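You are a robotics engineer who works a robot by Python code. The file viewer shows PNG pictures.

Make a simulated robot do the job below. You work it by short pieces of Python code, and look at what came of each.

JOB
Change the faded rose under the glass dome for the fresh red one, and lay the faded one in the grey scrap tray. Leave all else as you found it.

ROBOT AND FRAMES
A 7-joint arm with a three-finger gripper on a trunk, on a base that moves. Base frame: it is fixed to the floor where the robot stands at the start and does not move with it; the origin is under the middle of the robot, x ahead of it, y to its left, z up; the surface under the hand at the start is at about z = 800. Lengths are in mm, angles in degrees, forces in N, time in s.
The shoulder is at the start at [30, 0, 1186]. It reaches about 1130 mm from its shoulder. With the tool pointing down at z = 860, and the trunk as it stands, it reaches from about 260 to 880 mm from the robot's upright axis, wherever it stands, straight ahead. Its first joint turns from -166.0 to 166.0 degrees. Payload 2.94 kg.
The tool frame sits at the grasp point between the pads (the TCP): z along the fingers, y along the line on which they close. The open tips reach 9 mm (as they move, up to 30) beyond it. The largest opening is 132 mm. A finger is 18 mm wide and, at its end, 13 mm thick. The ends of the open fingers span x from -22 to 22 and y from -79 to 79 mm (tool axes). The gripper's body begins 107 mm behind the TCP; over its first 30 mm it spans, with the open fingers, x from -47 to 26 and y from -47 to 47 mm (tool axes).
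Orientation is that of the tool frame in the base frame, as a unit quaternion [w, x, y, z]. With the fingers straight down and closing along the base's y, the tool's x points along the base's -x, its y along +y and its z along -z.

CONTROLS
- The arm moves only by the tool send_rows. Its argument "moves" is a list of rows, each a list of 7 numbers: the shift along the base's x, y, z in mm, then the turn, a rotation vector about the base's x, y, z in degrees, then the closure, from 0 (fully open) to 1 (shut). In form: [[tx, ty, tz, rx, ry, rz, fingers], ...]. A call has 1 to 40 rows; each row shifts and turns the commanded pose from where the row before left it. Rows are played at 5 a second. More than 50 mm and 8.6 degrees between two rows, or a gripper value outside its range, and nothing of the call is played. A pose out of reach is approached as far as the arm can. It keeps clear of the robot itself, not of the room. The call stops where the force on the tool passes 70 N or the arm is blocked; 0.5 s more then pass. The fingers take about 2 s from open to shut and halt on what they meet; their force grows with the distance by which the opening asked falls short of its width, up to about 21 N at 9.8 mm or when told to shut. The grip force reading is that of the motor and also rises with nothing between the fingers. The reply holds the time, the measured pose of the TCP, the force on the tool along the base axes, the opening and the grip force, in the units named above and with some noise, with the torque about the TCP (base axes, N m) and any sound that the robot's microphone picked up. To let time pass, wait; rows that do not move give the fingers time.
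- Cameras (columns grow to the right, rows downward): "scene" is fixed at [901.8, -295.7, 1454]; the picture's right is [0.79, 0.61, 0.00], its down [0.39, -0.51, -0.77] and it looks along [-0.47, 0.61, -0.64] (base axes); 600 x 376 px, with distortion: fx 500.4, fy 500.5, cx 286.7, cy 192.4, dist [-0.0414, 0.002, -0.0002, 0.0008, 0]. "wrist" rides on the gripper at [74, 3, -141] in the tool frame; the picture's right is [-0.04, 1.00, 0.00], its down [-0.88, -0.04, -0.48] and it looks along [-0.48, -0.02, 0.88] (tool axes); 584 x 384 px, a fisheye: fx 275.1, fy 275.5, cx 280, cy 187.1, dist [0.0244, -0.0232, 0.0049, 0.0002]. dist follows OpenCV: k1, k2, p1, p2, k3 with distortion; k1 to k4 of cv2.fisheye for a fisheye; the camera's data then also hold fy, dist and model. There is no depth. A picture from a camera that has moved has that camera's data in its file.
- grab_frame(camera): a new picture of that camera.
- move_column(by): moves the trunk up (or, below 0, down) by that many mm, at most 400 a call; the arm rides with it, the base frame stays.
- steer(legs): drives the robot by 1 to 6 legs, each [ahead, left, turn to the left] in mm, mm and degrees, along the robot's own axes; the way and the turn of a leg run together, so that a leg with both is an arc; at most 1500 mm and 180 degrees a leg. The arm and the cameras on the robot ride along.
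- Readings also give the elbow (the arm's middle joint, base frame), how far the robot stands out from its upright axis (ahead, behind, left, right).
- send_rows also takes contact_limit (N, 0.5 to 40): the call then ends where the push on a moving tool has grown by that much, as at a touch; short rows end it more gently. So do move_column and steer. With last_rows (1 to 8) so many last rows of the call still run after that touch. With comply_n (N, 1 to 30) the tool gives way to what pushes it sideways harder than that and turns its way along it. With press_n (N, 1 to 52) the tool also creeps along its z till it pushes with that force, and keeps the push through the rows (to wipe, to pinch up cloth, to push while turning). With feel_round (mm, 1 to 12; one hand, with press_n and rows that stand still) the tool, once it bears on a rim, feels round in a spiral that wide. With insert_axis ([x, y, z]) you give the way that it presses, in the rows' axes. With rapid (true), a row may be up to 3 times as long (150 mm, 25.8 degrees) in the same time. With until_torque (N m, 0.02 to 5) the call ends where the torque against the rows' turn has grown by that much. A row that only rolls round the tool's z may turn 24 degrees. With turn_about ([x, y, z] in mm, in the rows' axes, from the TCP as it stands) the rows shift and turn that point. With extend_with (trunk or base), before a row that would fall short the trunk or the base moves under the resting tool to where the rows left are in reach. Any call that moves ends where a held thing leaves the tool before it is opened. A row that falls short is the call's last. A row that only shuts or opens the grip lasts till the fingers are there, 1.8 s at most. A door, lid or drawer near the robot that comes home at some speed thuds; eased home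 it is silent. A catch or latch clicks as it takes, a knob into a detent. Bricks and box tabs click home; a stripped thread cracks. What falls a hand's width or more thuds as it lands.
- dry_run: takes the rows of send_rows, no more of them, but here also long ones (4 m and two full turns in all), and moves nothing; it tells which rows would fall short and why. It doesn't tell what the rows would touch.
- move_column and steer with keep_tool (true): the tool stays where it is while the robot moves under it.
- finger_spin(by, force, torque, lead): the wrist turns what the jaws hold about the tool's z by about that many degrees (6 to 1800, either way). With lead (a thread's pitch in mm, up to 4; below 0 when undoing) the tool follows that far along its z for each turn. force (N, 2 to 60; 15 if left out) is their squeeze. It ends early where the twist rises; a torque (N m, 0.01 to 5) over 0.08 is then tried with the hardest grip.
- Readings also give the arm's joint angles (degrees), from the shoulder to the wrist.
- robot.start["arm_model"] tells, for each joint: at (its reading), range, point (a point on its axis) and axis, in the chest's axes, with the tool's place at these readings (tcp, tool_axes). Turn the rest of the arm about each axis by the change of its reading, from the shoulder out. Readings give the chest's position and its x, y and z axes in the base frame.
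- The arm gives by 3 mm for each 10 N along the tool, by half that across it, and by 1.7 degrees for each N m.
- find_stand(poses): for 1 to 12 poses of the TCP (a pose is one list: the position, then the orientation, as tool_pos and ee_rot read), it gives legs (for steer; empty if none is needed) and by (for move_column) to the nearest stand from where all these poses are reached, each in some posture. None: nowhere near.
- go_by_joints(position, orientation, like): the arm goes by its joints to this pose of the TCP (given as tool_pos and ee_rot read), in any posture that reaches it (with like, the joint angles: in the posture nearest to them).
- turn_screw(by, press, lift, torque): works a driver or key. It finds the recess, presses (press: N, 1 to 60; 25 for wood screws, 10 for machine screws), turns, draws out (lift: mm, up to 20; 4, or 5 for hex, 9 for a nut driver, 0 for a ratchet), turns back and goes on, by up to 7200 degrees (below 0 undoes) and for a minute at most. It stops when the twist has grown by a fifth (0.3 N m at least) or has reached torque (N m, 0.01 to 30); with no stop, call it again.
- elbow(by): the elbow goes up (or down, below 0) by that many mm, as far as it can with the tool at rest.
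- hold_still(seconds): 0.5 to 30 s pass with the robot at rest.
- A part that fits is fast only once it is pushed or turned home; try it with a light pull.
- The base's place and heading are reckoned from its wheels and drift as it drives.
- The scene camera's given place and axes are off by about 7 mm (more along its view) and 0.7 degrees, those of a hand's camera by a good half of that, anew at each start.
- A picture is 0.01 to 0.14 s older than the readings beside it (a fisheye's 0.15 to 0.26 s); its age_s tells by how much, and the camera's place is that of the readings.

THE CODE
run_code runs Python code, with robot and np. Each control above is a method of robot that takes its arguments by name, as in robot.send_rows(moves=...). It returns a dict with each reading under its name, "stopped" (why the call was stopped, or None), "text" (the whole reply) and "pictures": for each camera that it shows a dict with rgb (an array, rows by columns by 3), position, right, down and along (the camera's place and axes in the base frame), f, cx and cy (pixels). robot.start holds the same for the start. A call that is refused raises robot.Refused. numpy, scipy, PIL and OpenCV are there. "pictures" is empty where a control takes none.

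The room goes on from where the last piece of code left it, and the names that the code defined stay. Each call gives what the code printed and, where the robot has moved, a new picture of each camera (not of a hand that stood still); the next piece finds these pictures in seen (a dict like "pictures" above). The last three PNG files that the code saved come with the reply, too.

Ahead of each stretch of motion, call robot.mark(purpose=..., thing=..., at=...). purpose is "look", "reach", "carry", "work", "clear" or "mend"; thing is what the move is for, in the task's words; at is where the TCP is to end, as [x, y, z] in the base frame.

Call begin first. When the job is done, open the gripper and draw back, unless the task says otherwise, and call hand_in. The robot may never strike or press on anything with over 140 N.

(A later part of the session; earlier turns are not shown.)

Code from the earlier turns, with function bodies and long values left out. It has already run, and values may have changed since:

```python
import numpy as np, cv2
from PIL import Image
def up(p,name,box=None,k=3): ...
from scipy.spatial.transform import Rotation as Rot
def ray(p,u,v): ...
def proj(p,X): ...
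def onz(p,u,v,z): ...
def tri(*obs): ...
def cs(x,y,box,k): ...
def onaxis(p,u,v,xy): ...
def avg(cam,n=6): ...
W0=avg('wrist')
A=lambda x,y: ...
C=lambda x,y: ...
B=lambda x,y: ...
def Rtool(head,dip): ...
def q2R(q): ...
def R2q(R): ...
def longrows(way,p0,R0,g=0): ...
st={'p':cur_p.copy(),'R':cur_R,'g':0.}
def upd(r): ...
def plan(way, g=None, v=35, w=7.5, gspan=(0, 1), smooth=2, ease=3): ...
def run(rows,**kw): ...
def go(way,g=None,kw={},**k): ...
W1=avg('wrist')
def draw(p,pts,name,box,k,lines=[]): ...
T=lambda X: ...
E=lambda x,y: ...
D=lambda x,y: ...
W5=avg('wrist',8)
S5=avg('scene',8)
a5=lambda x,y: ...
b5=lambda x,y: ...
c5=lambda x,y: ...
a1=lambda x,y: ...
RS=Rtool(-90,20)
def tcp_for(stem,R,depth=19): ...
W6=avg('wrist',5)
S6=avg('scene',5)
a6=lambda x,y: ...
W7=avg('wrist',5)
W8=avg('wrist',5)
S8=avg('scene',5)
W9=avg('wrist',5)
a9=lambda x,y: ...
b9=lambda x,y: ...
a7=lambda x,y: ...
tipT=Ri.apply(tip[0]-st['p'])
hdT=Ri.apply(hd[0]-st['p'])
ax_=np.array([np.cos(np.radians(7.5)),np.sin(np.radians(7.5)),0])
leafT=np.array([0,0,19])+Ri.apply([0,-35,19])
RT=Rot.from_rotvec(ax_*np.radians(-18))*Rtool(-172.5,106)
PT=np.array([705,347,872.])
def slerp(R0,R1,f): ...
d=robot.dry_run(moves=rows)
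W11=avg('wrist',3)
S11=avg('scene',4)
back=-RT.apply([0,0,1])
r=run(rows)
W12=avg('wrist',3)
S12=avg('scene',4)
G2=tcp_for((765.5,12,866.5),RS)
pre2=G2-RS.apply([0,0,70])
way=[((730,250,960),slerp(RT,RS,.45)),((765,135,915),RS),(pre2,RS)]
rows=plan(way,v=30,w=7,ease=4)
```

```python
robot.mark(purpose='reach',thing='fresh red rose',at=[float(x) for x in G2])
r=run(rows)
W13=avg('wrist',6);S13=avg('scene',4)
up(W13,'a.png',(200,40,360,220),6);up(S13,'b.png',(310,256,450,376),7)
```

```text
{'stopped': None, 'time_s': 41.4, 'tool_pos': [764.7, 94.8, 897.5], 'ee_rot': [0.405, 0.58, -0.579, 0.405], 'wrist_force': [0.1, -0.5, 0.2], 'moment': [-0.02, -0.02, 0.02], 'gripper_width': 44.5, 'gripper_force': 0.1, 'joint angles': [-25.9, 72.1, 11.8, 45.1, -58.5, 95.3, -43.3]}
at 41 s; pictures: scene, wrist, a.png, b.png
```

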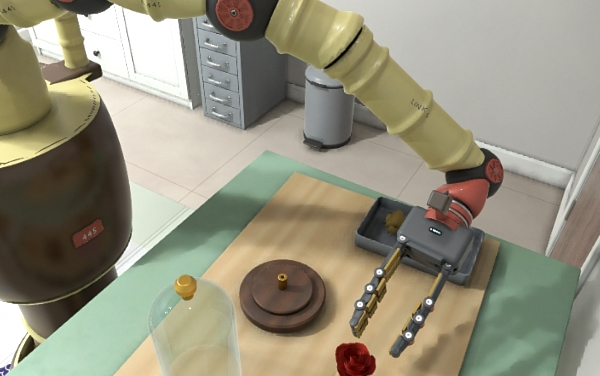

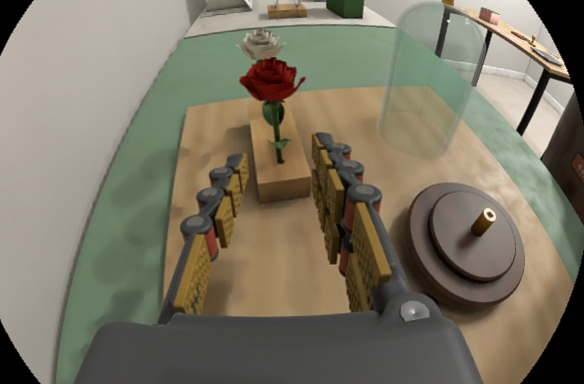

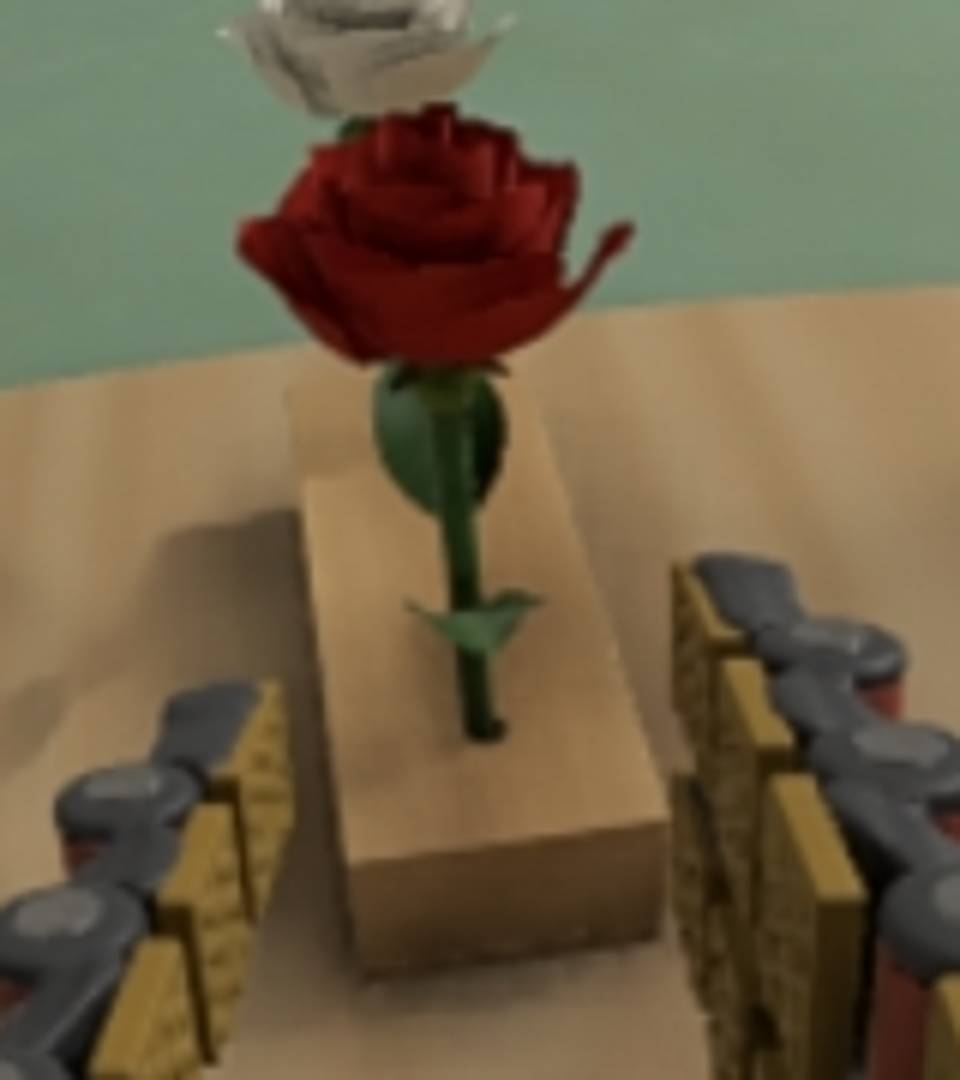

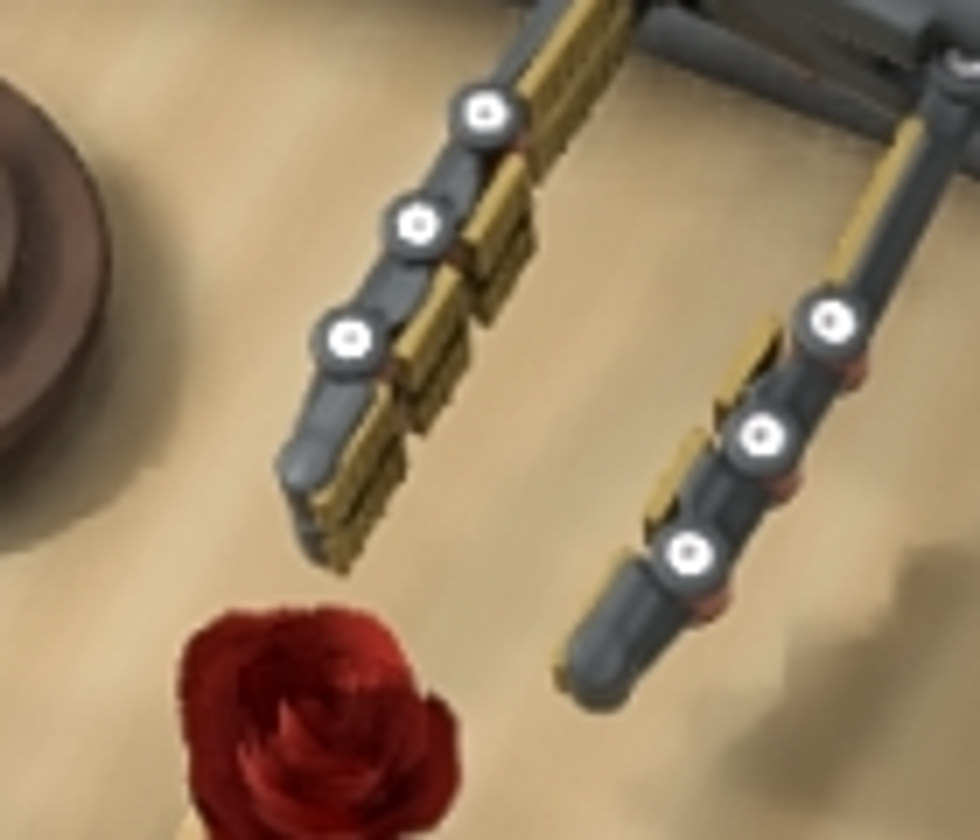

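```python
print('hole',tri((W13,*a6(484,731)),(W5,*c5(648,208)),(W1,*a1(685,442)),(W0,*B(452,325))))
print('head',tri((W13,*a6(437,240)),(W5,*c5(335,535)),(W1,*a1(432,455)),(W0,*B(255,715)),(S5,355,360)))
for n,q in dict(hole=(481,731),leafA=(473,660),mid=(462,560),leafB=(458,515),calyx=(449,412),sep=(447,370)).items(): print(n,onaxis(W13,*a6(*q),(766,11)))
print('leaf tip',tri((W13,*a6(489,655)),(W5,*c5(607,612)),(W1,*a1(612,648))))
print('holder',tri((W13,489,215),(W9,*a9(330,792)),(W6,*a6(484,758)),(W12,62,11)))
print('faded leaf tip',tri((W6,*a6(515,688)),(W7,*a7(445,805)),(W0,*C(635,535))))
```

```text
hole (array([764.4,  11.9, 834. ]), [4.2, 0.9, 2.7, 2.5])
head (array([767.7,   9.9, 920. ]), [2.7, 2.8, 2.1, 2.1, 2.2])
hole (array([767.1,  11. , 838.1]), 1.1)
leafA (array([767.7,  11.1, 853. ]), 1.7)
mid (array([768.5,  11.1, 872.1]), 2.5)
leafB (array([768.6,  11.1, 880.1]), 2.6)
calyx (array([769. ,  11.1, 897.3]), 3.0)
sep (array([768.9,  11.1, 903.9]), 2.9)
leaf tip (array([761.8,  44.7, 879.6]), [3.6, 1.5, 2.6])
holder (array([591.5,  97.3, 853.5]), [0.9, 0.8, 1.6, 2.7])
faded leaf tip (array([583.9, 139. , 908.4]), [1.5, 2.0, 0.6])
at 41 s; pictures: none, as the robot has not moved
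```

```python
G2=np.array([768.0,28.5,878.3])
robot.mark(purpose='reach',thing='fresh red rose',at=[float(x) for x in G2])
r=go([(G2,RS)],g=0.75,v=16)
W14=avg('wrist',5);S14=avg('scene',3)
box=(200,40,360,260)
im=np.hstack([np.array(Image.fromarray(p['rgb']).crop(box).resize((640,880),Image.BICUBIC)) for p in(W7,W14)])
Image.fromarray(im).save('a.png');up(S14,'b.png',(310,256,450,376),7)
```

```text
{'stopped': None, 'time_s': 44.4, 'tool_pos': [769.9, 27.7, 878.3], 'ee_rot': [0.405, 0.581, -0.578, 0.406], 'wrist_force': [0.3, 0.5, 0.3], 'moment': [0.01, 0.01, 0.0], 'gripper_width': 32.9, 'gripper_force': 0.0, 'joint angles': [-21.2, 69.8, 14.6, 49.1, -61.5, 90.0, -41.3]}
at 44 s; pictures: scene, wrist, a.png, b.png
```

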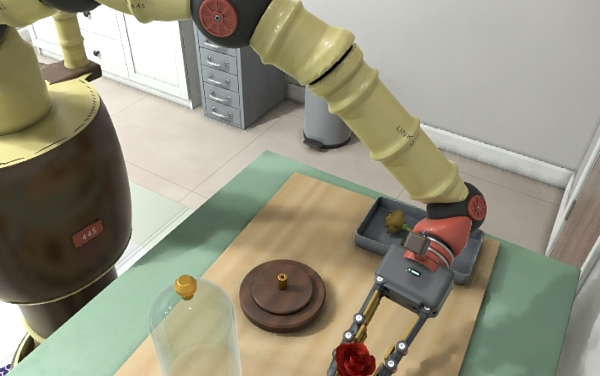

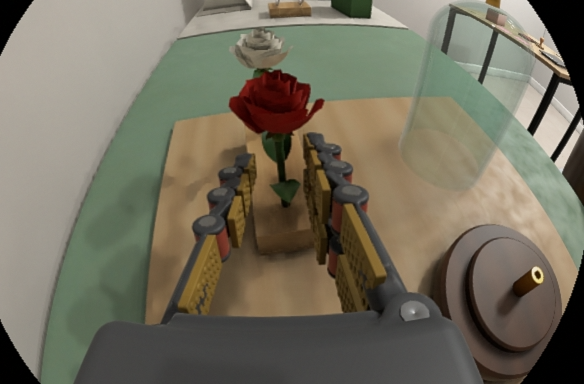

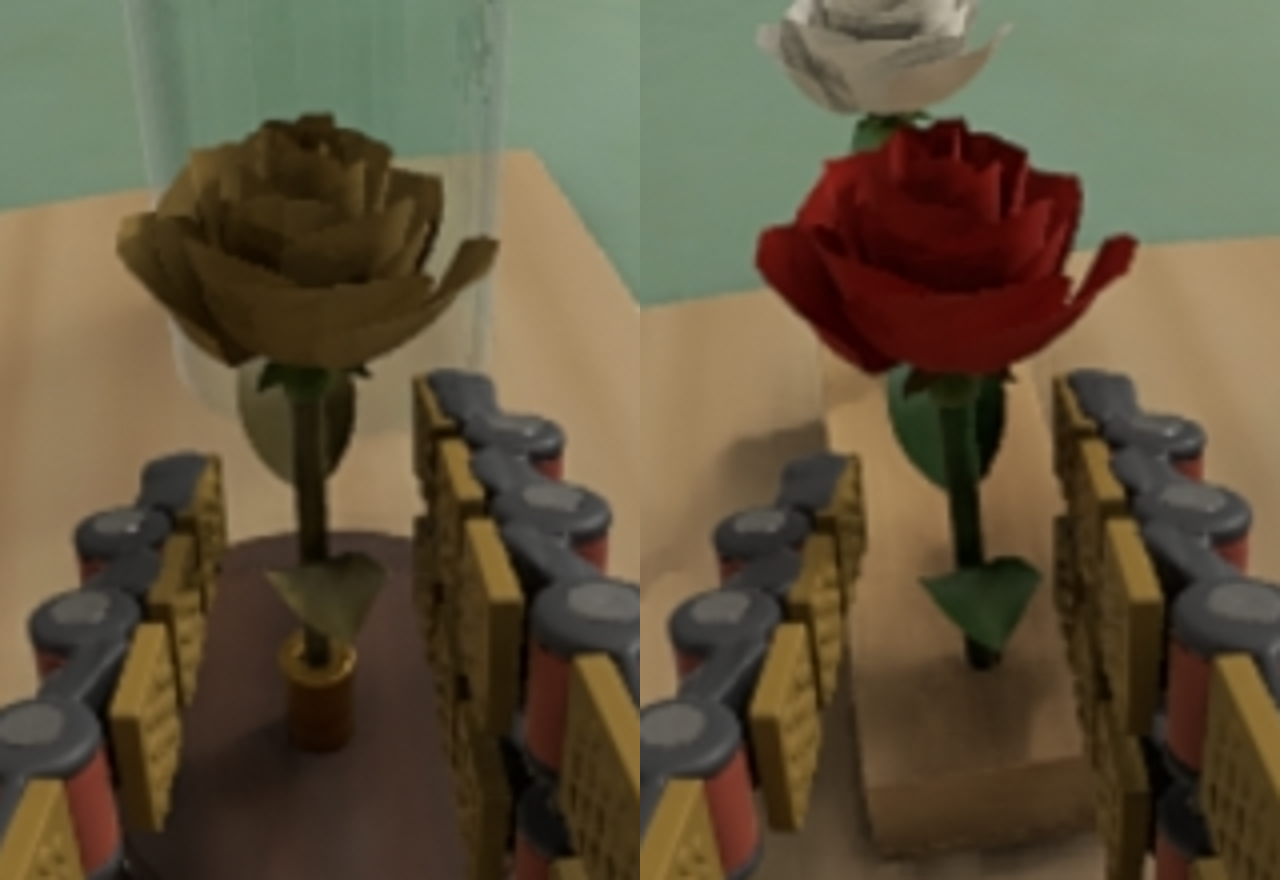

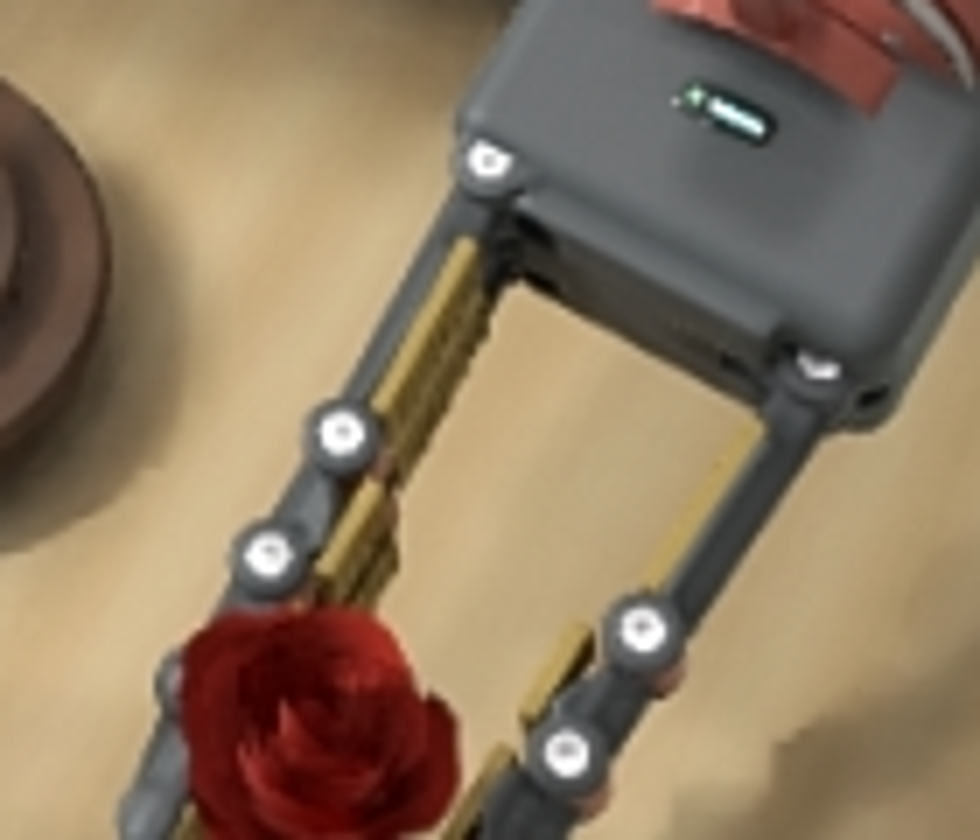

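```python
r=run([[-1.7,0,0,0,0,0,.78],[-1.5,0,0,0,0,0,.82]]+[[0,0,0,0,0,0,g] for g in(0.88,0.94,1,1,1,1,1)]);print(r['text'])
W15=avg('wrist',5)
def pair(p,q,box=(200,40,360,260),k=4,name='a.png'):
    im=np.hstack([np.array(Image.fromarray(x['rgb']).crop(box).resize(((box[2]-box[0])*k,(box[3]-box[1])*k),Image.BICUBIC)) for x in(p,q)])
    Image.fromarray(im).save(name)
pair(W8,W15)
```

```text
{'stopped': None, 'time_s': 47.0, 'tool_pos': [765.2, 29.2, 878.7], 'ee_rot': [0.404, 0.581, -0.58, 0.405], 'wrist_force': [0.1, 0.7, -0.5], 'moment': [0.11, -0.06, -0.02], 'gripper_width': 13.9, 'gripper_force': 21.0, 'joint angles': [-21.4, 69.0, 15.1, 50.0, -61.4, 89.7, -40.6]}
time_s: 47.0
tool_pos: [765.2, 29.2, 878.7]
ee_rot: [0.404, 0.581, -0.58, 0.405]
wrist_force: [0.1, 0.7, -0.5]
mean force: [0.4, 0.74, -0.05]
moment: [0.11, -0.06, -0.02]
gripper_width: 13.9
gripper_force: 21.0
joint angles: [-21.4, 69.0, 15.1, 50.0, -61.4, 89.7, -40.6]
elbow: [435.8, 160.1, 1245.9]
joints allow a turn about the tool's z of: [230.0, -120.0]
trunk travel left (down, up): [-250.0, 290.0]
robot x, y, heading: [1.9, 0.6, 0.0]
stands out: [820.0, 269.0, 337.0, 270.0]
chest position: [31.1, 4.8, 1187.0]
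chest axes: [[0.9996, -0.0001, -0.0266], [0.0, 1.0, -0.0032], [0.0266, 0.0032, 0.9996]]
at 47 s; pictures: scene, wrist, a.png
```

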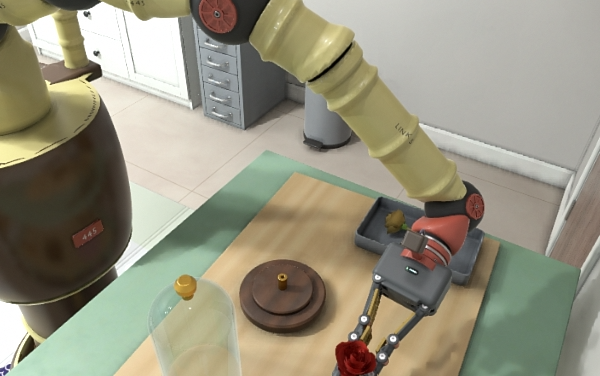

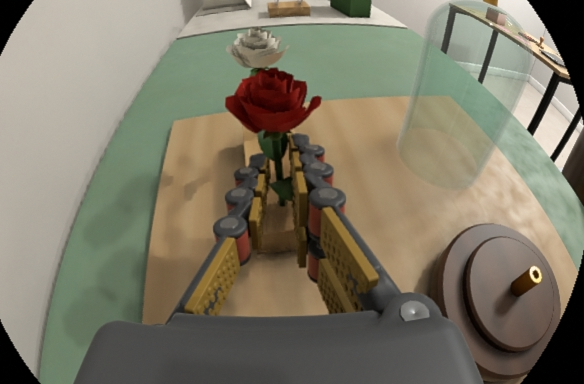

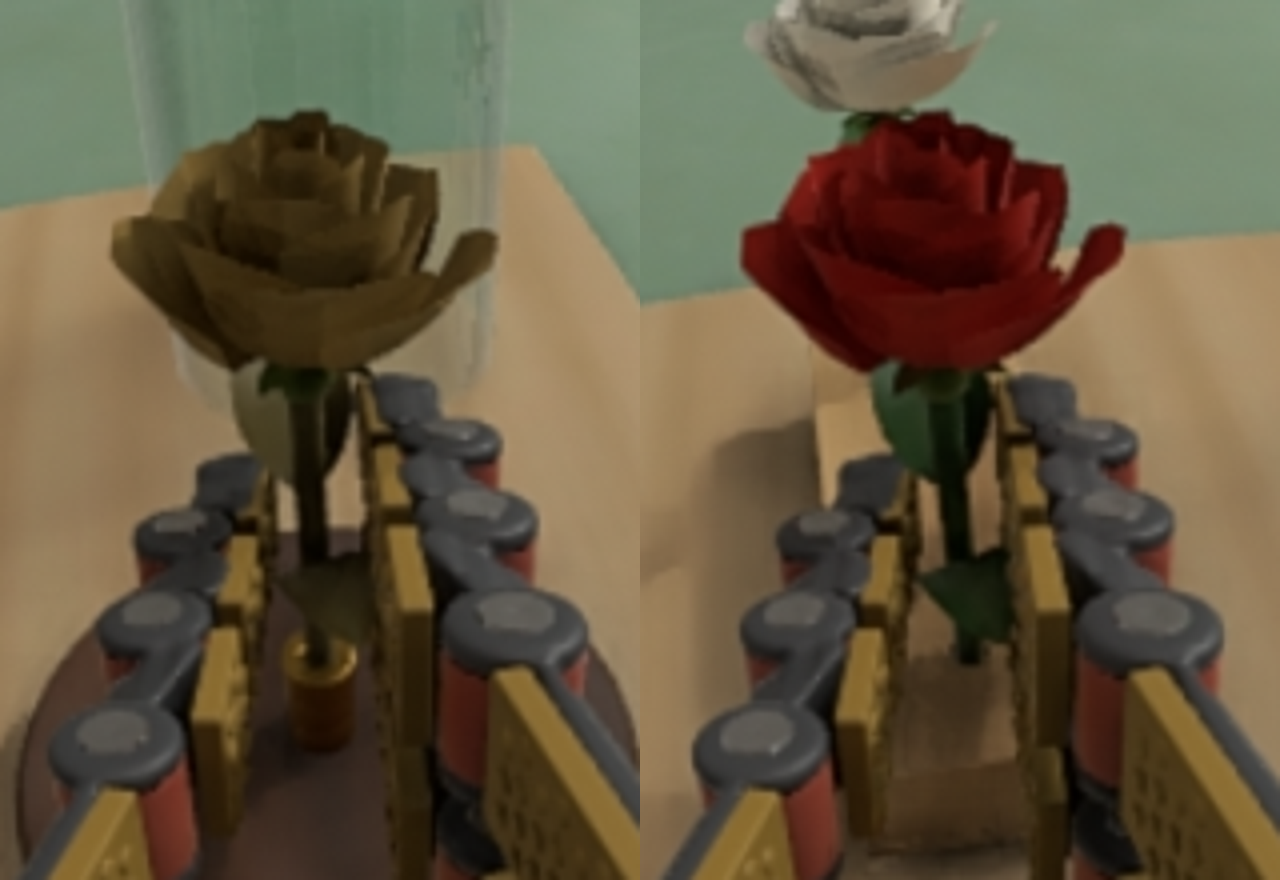

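```python
robot.mark(purpose='carry',thing='fresh red rose',at=[765,29,940])
r=run([[0,0,d,0,0,0,1.] for d in(1.5,3,5,7,9,11,11,8,4,1.5,0)]);print(r['text'])
W16=avg('wrist',5);S16=avg('scene',3)
pair(W9,W16,(200,40,360,300))
```

```text
{'stopped': None, 'time_s': 49.3, 'tool_pos': [764.3, 28.4, 938.5], 'ee_rot': [0.404, 0.581, -0.578, 0.406], 'wrist_force': [0.8, -0.2, 0.4], 'moment': [0.01, 0.0, -0.03], 'gripper_width': 12.2, 'gripper_force': 20.5, 'joint angles': [-21.4, 62.4, 15.3, 54.4, -61.5, 90.7, -42.4]}
time_s: 49.3
tool_pos: [764.3, 28.4, 938.5]
ee_rot: [0.404, 0.581, -0.578, 0.406]
wrist_force: [0.8, -0.2, 0.4]
moment: [0.01, 0.0, -0.03]
gripper_width: 12.2
gripper_force: 20.5
joint angles: [-21.4, 62.4, 15.3, 54.4, -61.5, 90.7, -42.4]
elbow: [427.9, 156.2, 1300.8]
joints allow a turn about the tool's z of: [230.0, -120.0]
trunk travel left (down, up): [-250.0, 290.0]
robot x, y, heading: [1.9, 0.6, 0.0]
stands out: [820.0, 269.0, 337.0, 270.0]
chest position: [30.8, 4.5, 1187.1]
chest axes: [[0.9997, -0.0001, -0.0263], [0.0, 1.0, -0.003], [0.0263, 0.003, 0.9996]]
at 49 s; pictures: scene, wrist, a.png
```

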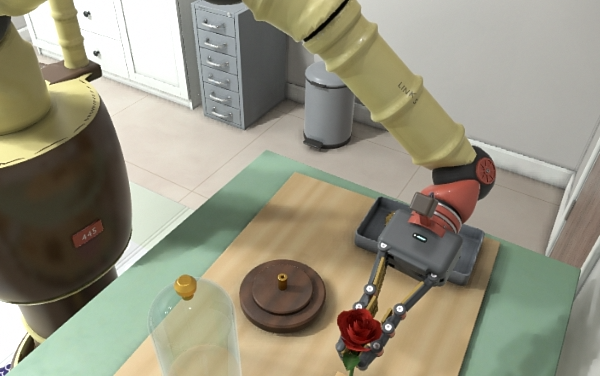

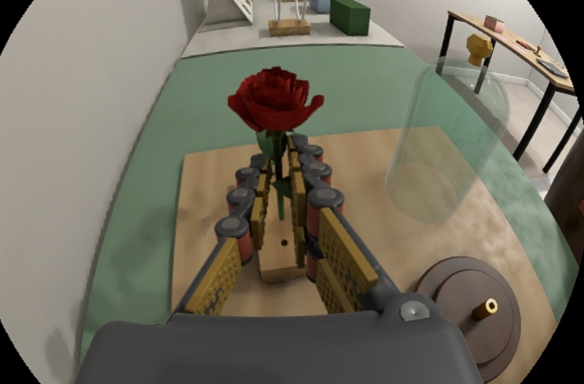

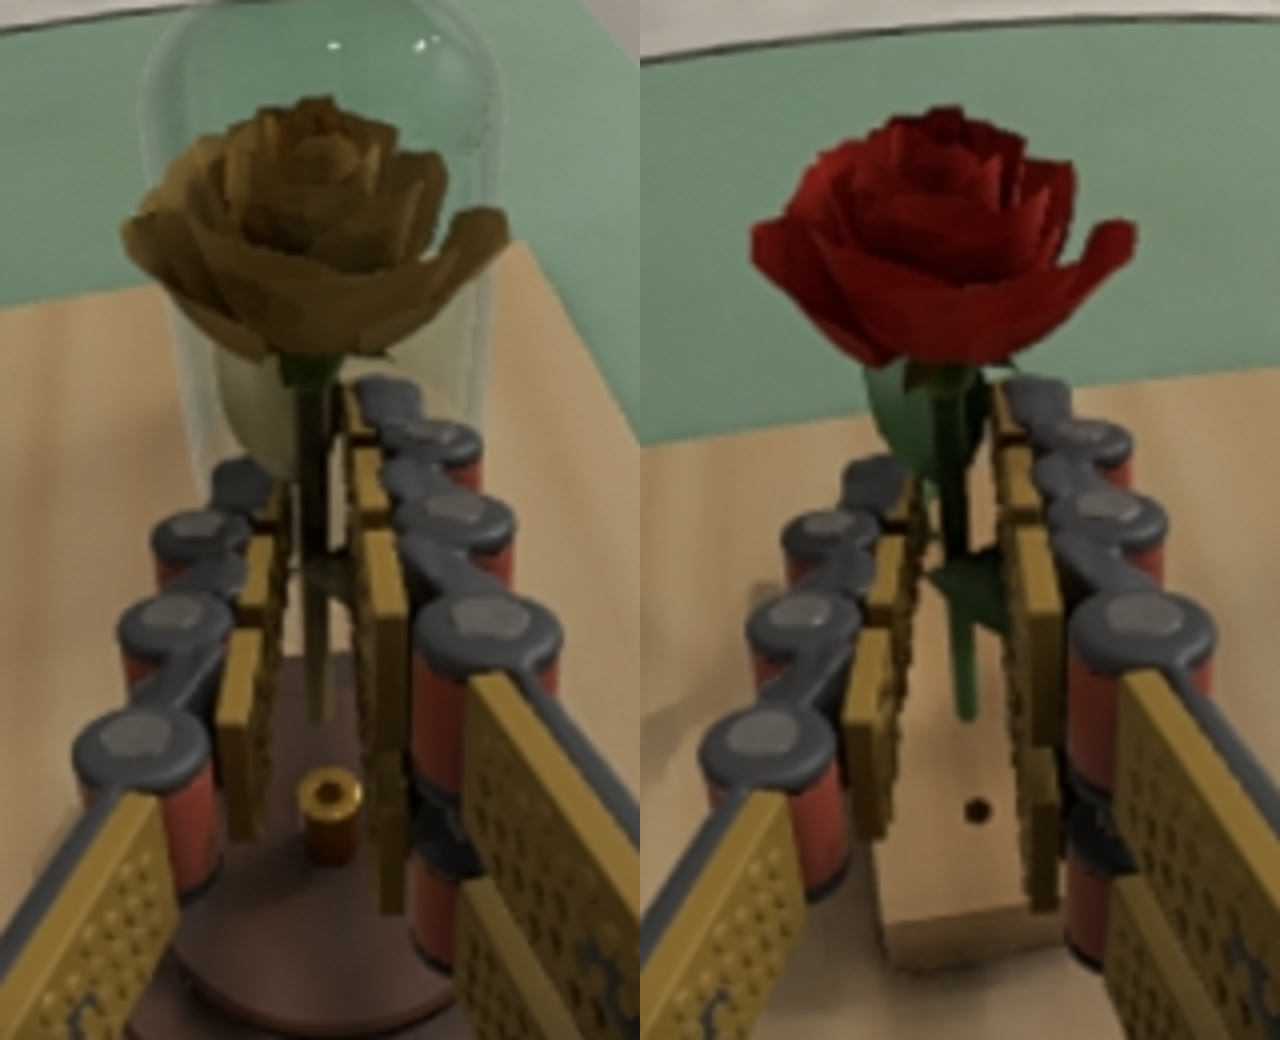

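```python
robot.mark(purpose='carry',thing='fresh red rose',at=[589,119,901])
r=go([((610,112,948),RS),((589.3,119.2,940),RS),((589.3,119.2,927),RS)],v=22,ease=4)
W17=avg('wrist',6);S17=avg('scene',8)
pair(W8,W17,(240,160,320,260),8);up(S17,'b.png',(255,200,325,305),10)
```

```text
{'stopped': None, 'time_s': 52.4, 'tool_pos': [590.7, 118.5, 927.4], 'ee_rot': [-0.406, -0.578, 0.58, -0.407], 'wrist_force': [-0.8, -0.5, -0.1], 'moment': [-0.02, 0.0, 0.03], 'gripper_width': 12.2, 'gripper_force': 20.6, 'joint angles': [-34.4, 48.0, 25.8, 73.6, -51.0, 89.7, -24.9]}
at 52 s; pictures: scene, wrist, a.png, b.png
```

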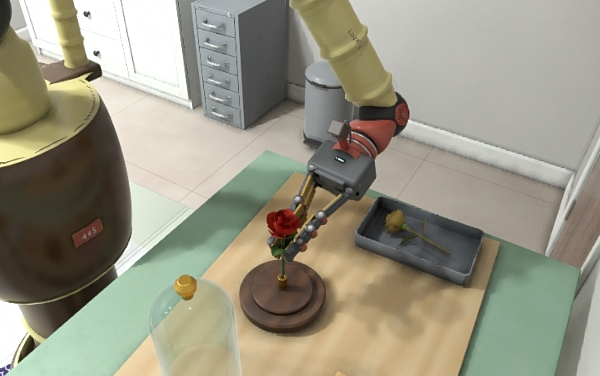

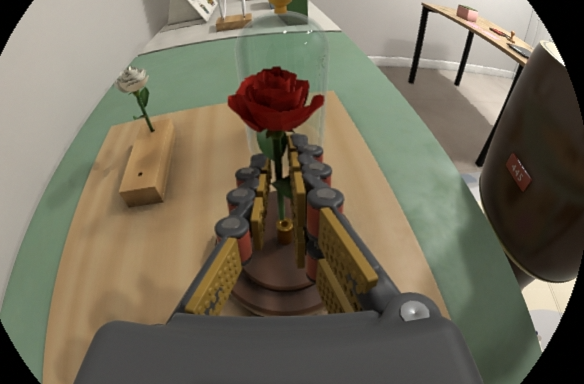

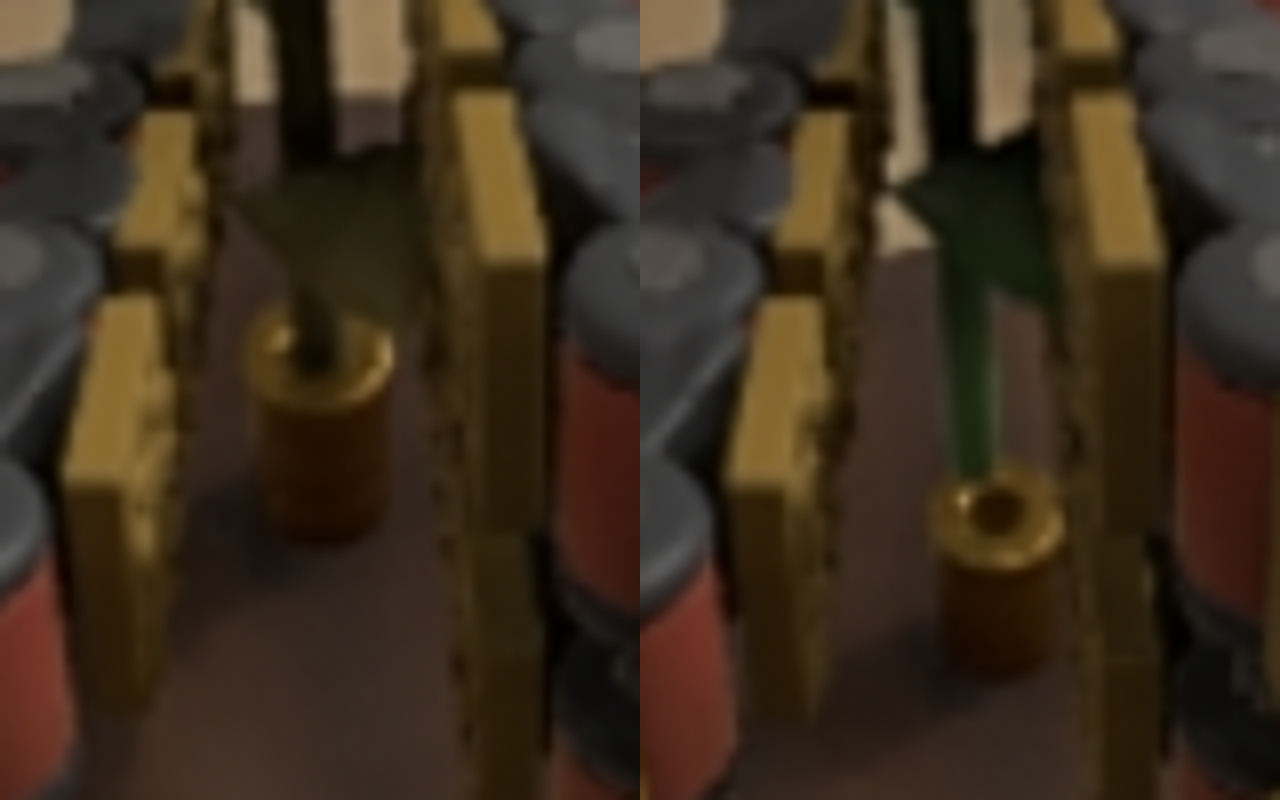

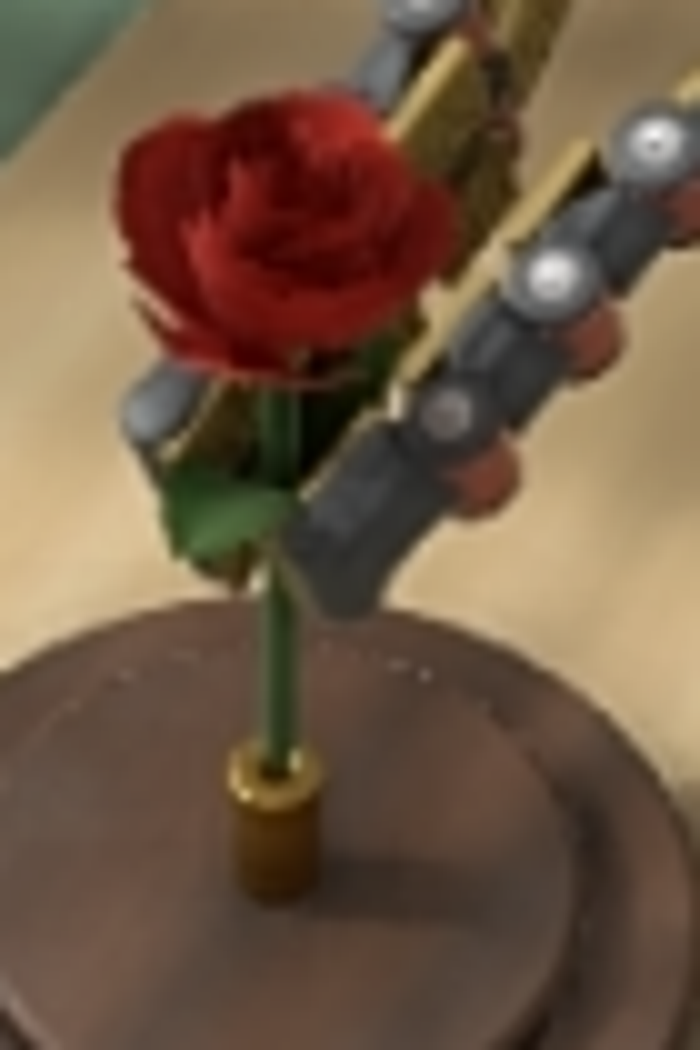

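```python
aa=lambda x,y:cs(x-640,y,(240,160),8);bb=lambda x,y:cs(x,y,(255,200),10)
H=tri((W17,*aa(996,517)),(S17,*bb(274,778)));Tp=tri((W17,*aa(976,473)),(S17,*bb(281,760)))
print(H,Tp,Tp[0]-H[0])
# stem direction from the two image planes
def plane(p,a,b):
    n=np.cross(ray(p,*a)[1],ray(p,*b)[1]);return n/np.linalg.norm(n)
n1=plane(W17,aa(976,473),aa(945,20));n2=plane(S17,bb(281,760),bb(279,400));d=np.cross(n1,n2);print(d/d[2])
up(S17,'b.png',(272,262,294,292),30);up(W17,'a.png',(270,205,298,240),28)
```

```text
(array([589.3, 100.3, 860.3]), [1.4, 1.4]) (array([591.2,  99.4, 866.8]), [1.2, 1.2]) [ 1.9 -0.9  6.5]
[2.06108442e-03 1.59832948e-04 1.00000000e+00]
at 52 s; pictures: b.png, a.png
```

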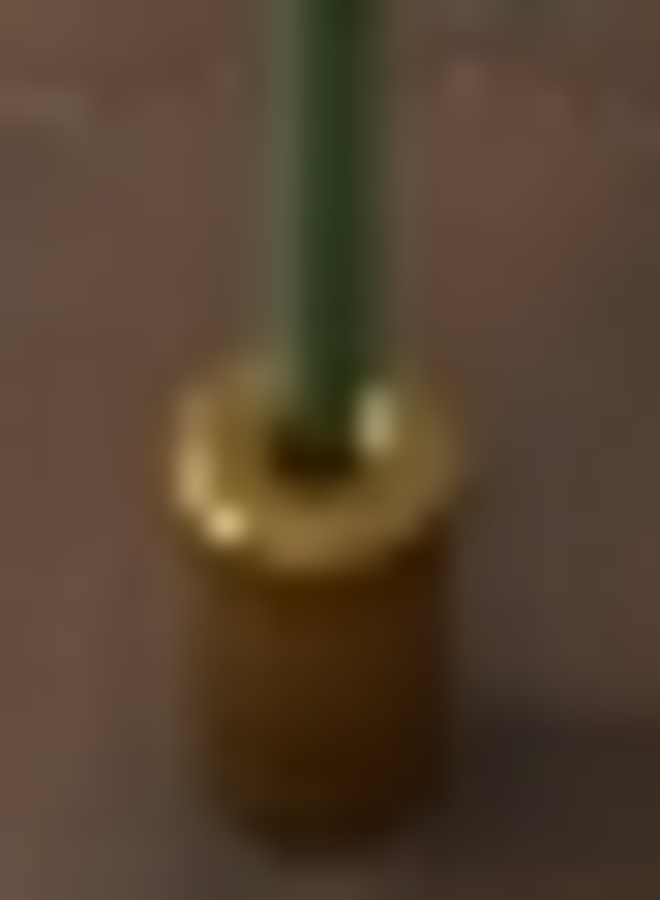

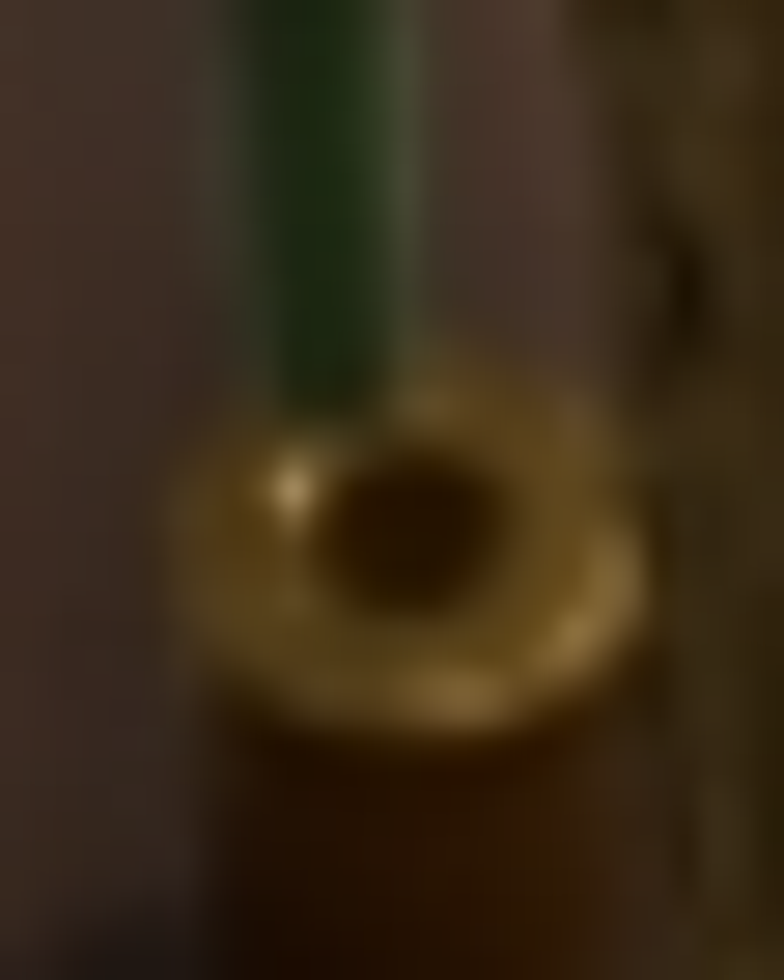

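```python
r=run([[-1,0.6,-1.5,0,0,0,1.],[-0.9,0.6,-1.5,0,0,0,1.]])
W18=avg('wrist',6);S18=avg('scene',8)
up(S18,'b.png',(272,262,294,292),30);up(W18,'a.png',(270,205,298,240),28)
```

```text
{'stopped': None, 'time_s': 53.0, 'tool_pos': [588.1, 121.3, 924.9], 'ee_rot': [-0.407, -0.577, 0.58, -0.406], 'wrist_force': [-1.3, -0.5, 0.9], 'moment': [0.0, -0.01, -0.01], 'gripper_width': 12.2, 'gripper_force': 21.0, 'joint angles': [-34.6, 48.2, 25.9, 73.6, -50.9, 89.6, -24.7]}
at 53 s; pictures: scene, wrist, b.png, a.png
```

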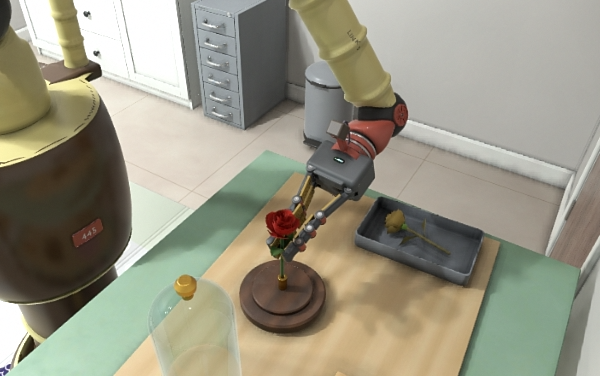

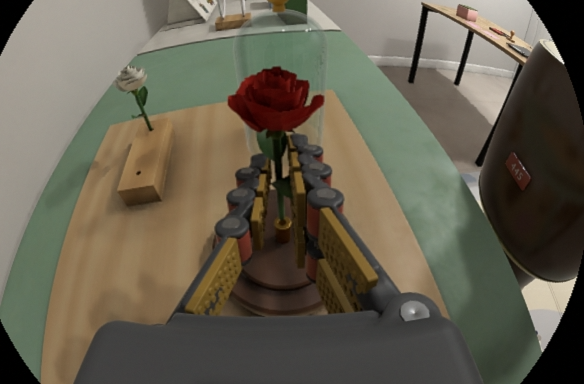

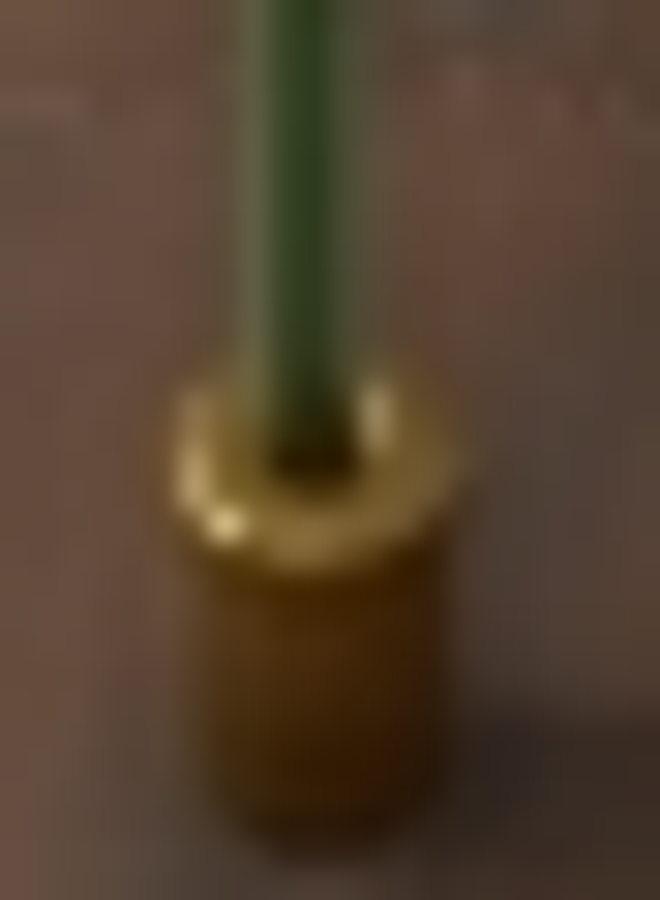

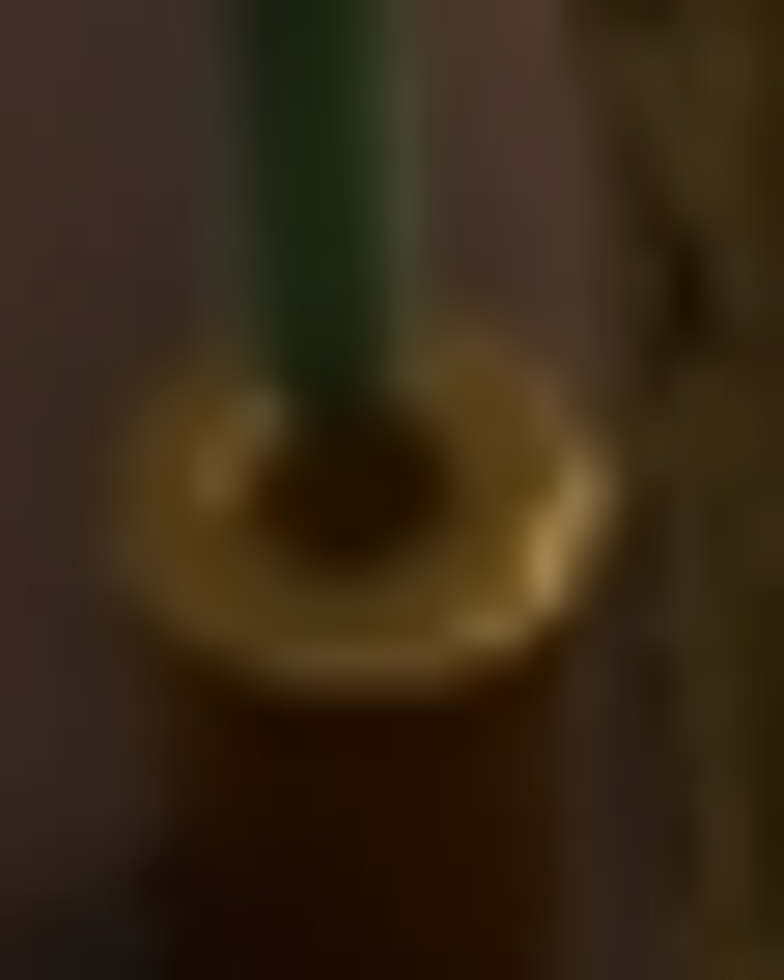

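```python
r=run([[0,0,-d,0,0,0,1.] for d in(1.5,1.5,1.5,2,2,3,3,3,3,2,1.5,1)],contact_limit=2.5);print(r['text'])
W19=avg('wrist',5);S19=avg('scene',6)
pair(W8,W19);pair(S8,S19,(255,205,325,305),9,'b.png')
```

```text
{'stopped': None, 'time_s': 55.8, 'tool_pos': [588.9, 119.9, 900.4], 'ee_rot': [-0.407, -0.577, 0.58, -0.406], 'wrist_force': [1.0, 0.5, 0.9], 'moment': [0.01, -0.04, 0.07], 'gripper_width': 12.2, 'gripper_force': 20.4, 'joint angles': [-34.6, 50.9, 26.2, 71.8, -50.9, 88.8, -23.7]}
time_s: 55.8
tool_pos: [588.9, 119.9, 900.4]
ee_rot: [-0.407, -0.577, 0.58, -0.406]
wrist_force: [1.0, 0.5, 0.9]
moment: [0.01, -0.04, 0.07]
gripper_width: 12.2
gripper_force: 20.4
joint angles: [-34.6, 50.9, 26.2, 71.8, -50.9, 88.8, -23.7]
elbow: [359.4, 225.4, 1339.4]
joints allow a turn about the tool's z of: [200.0, -140.0]
trunk travel left (down, up): [-250.0, 290.0]
robot x, y, heading: [1.9, 0.6, 0.0]
stands out: [641.0, 269.0, 427.0, 270.0]
chest position: [29.3, 4.4, 1187.8]
chest axes: [[0.9997, -0.0001, -0.0249], [0.0, 1.0, -0.0039], [0.0249, 0.0039, 0.9997]]
at 56 s; pictures: scene, wrist, a.png, b.png
```

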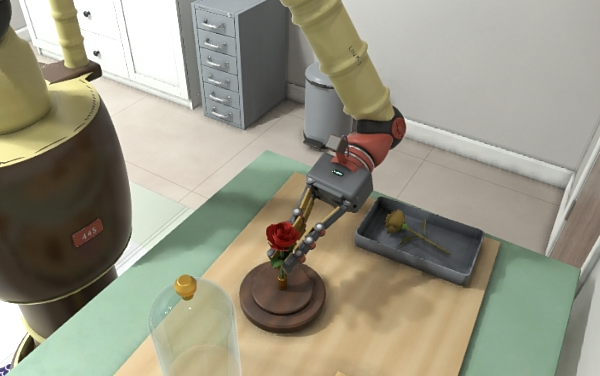

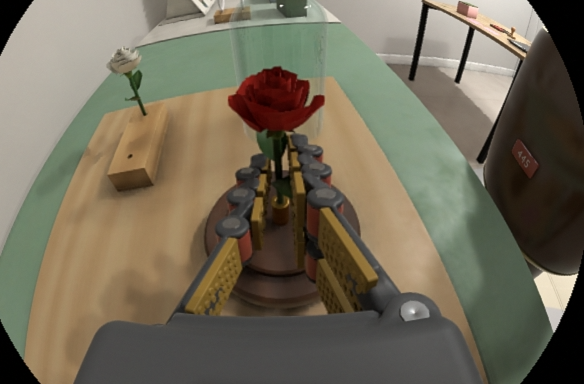

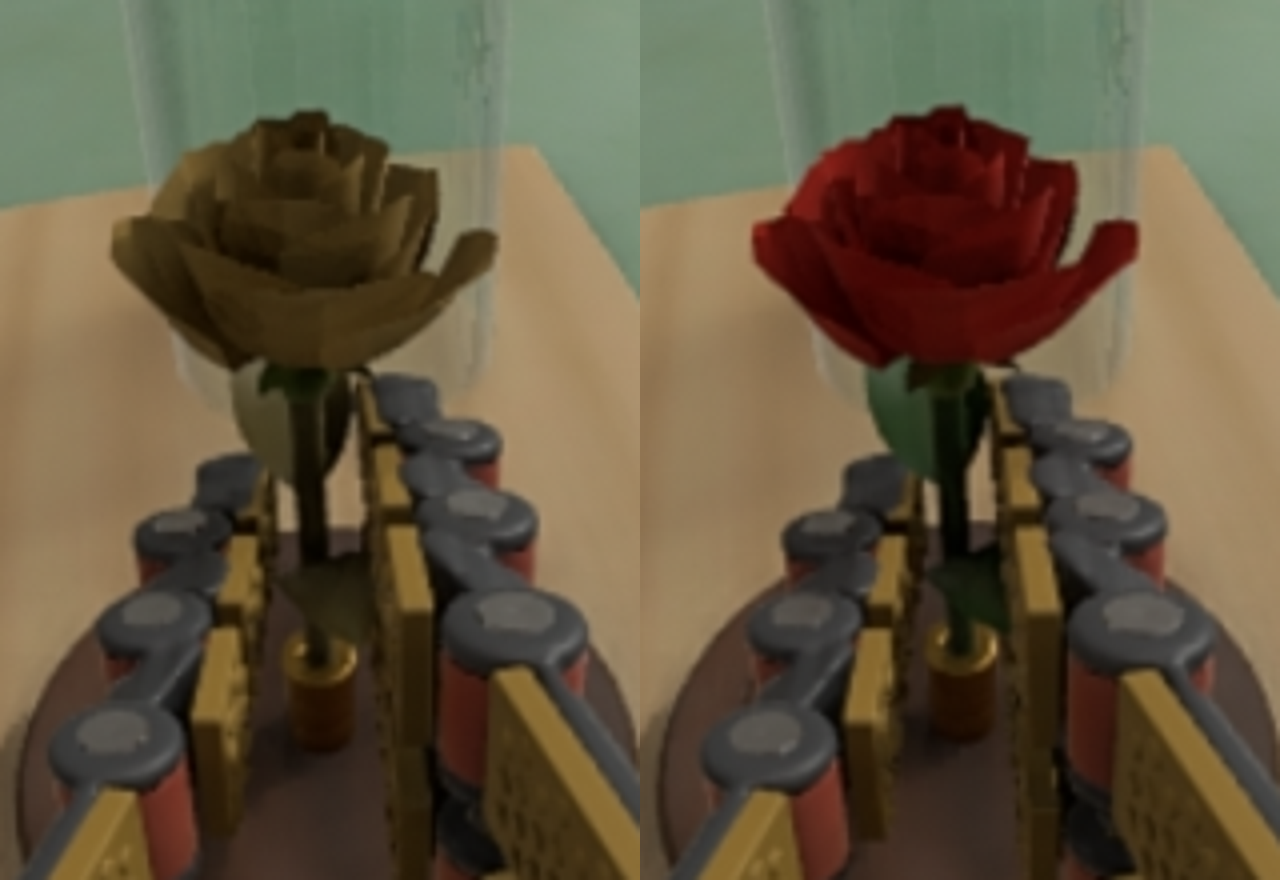

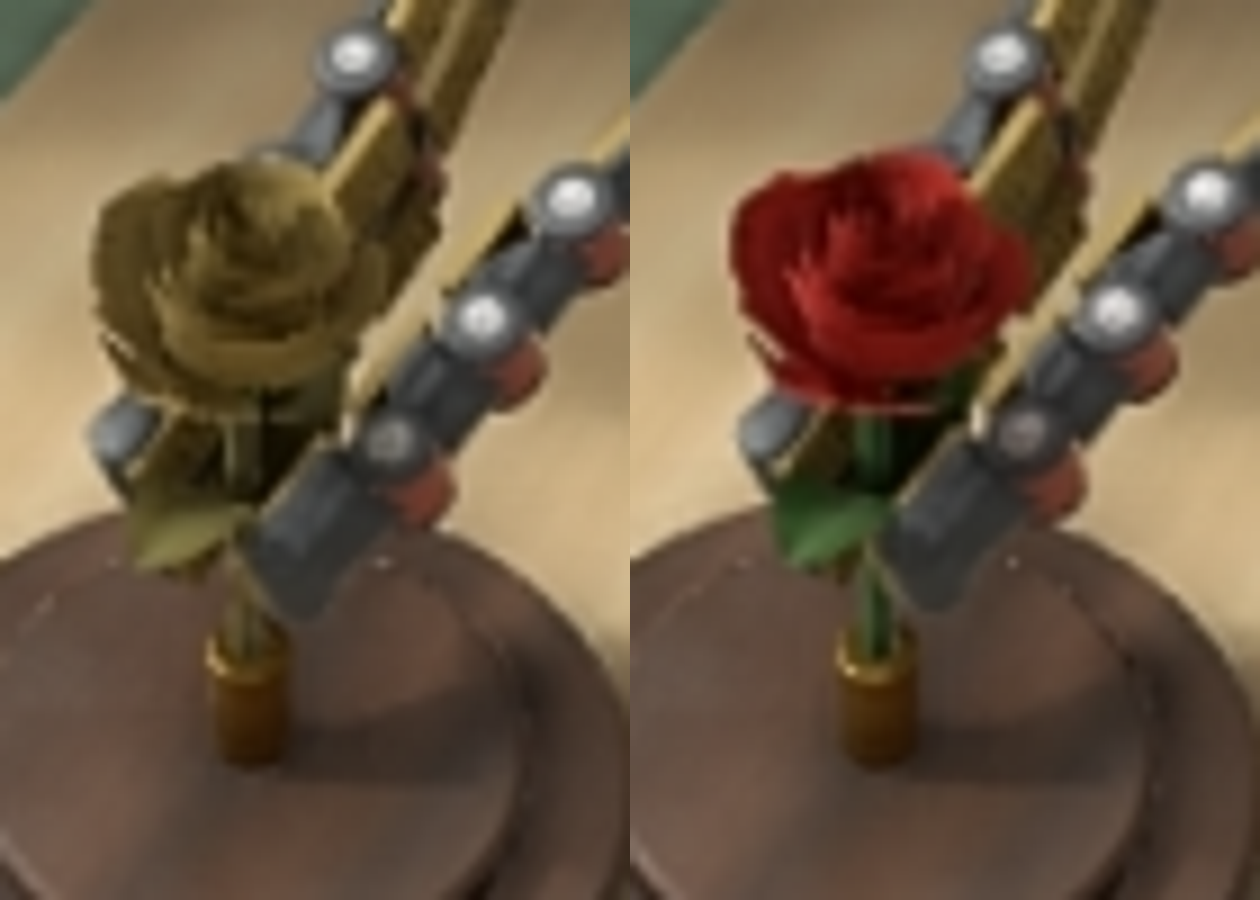

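```python
robot.mark(purpose='clear',thing='fresh red rose',at=[589,181,923])
r=run([[0,0,0,0,0,0,.85],[0,0,0,0,0,0,.66]])
r=go([(st['p']-RS.apply([0,0,66]),RS)],v=18)
W20=avg('wrist',5);S20=avg('scene',6)
pair(W6,W20,(200,40,360,220));pair(S6,S20,(255,205,325,305),9,'b.png')
```

```text
{'stopped': None, 'time_s': 57.3, 'tool_pos': [588.7, 119.7, 899.6], 'ee_rot': [-0.405, -0.577, 0.582, -0.407], 'wrist_force': [1.0, 0.2, -0.1], 'moment': [0.01, 0.0, -0.03], 'gripper_width': 44.6, 'gripper_force': 0.0, 'joint angles': [-34.5, 50.7, 26.2, 72.0, -50.9, 88.6, -23.4]}
{'stopped': None, 'time_s': 58.9, 'tool_pos': [588.2, 182.4, 921.5], 'ee_rot': [0.406, 0.58, -0.577, 0.407], 'wrist_force': [0.2, -0.2, -0.4], 'moment': [0.0, -0.02, 0.01], 'gripper_width': 44.6, 'gripper_force': 0.0, 'joint angles': [-38.9, 53.0, 23.0, 67.4, -47.7, 94.1, -26.5]}
at 59 s; pictures: scene, wrist, a.png, b.png
```

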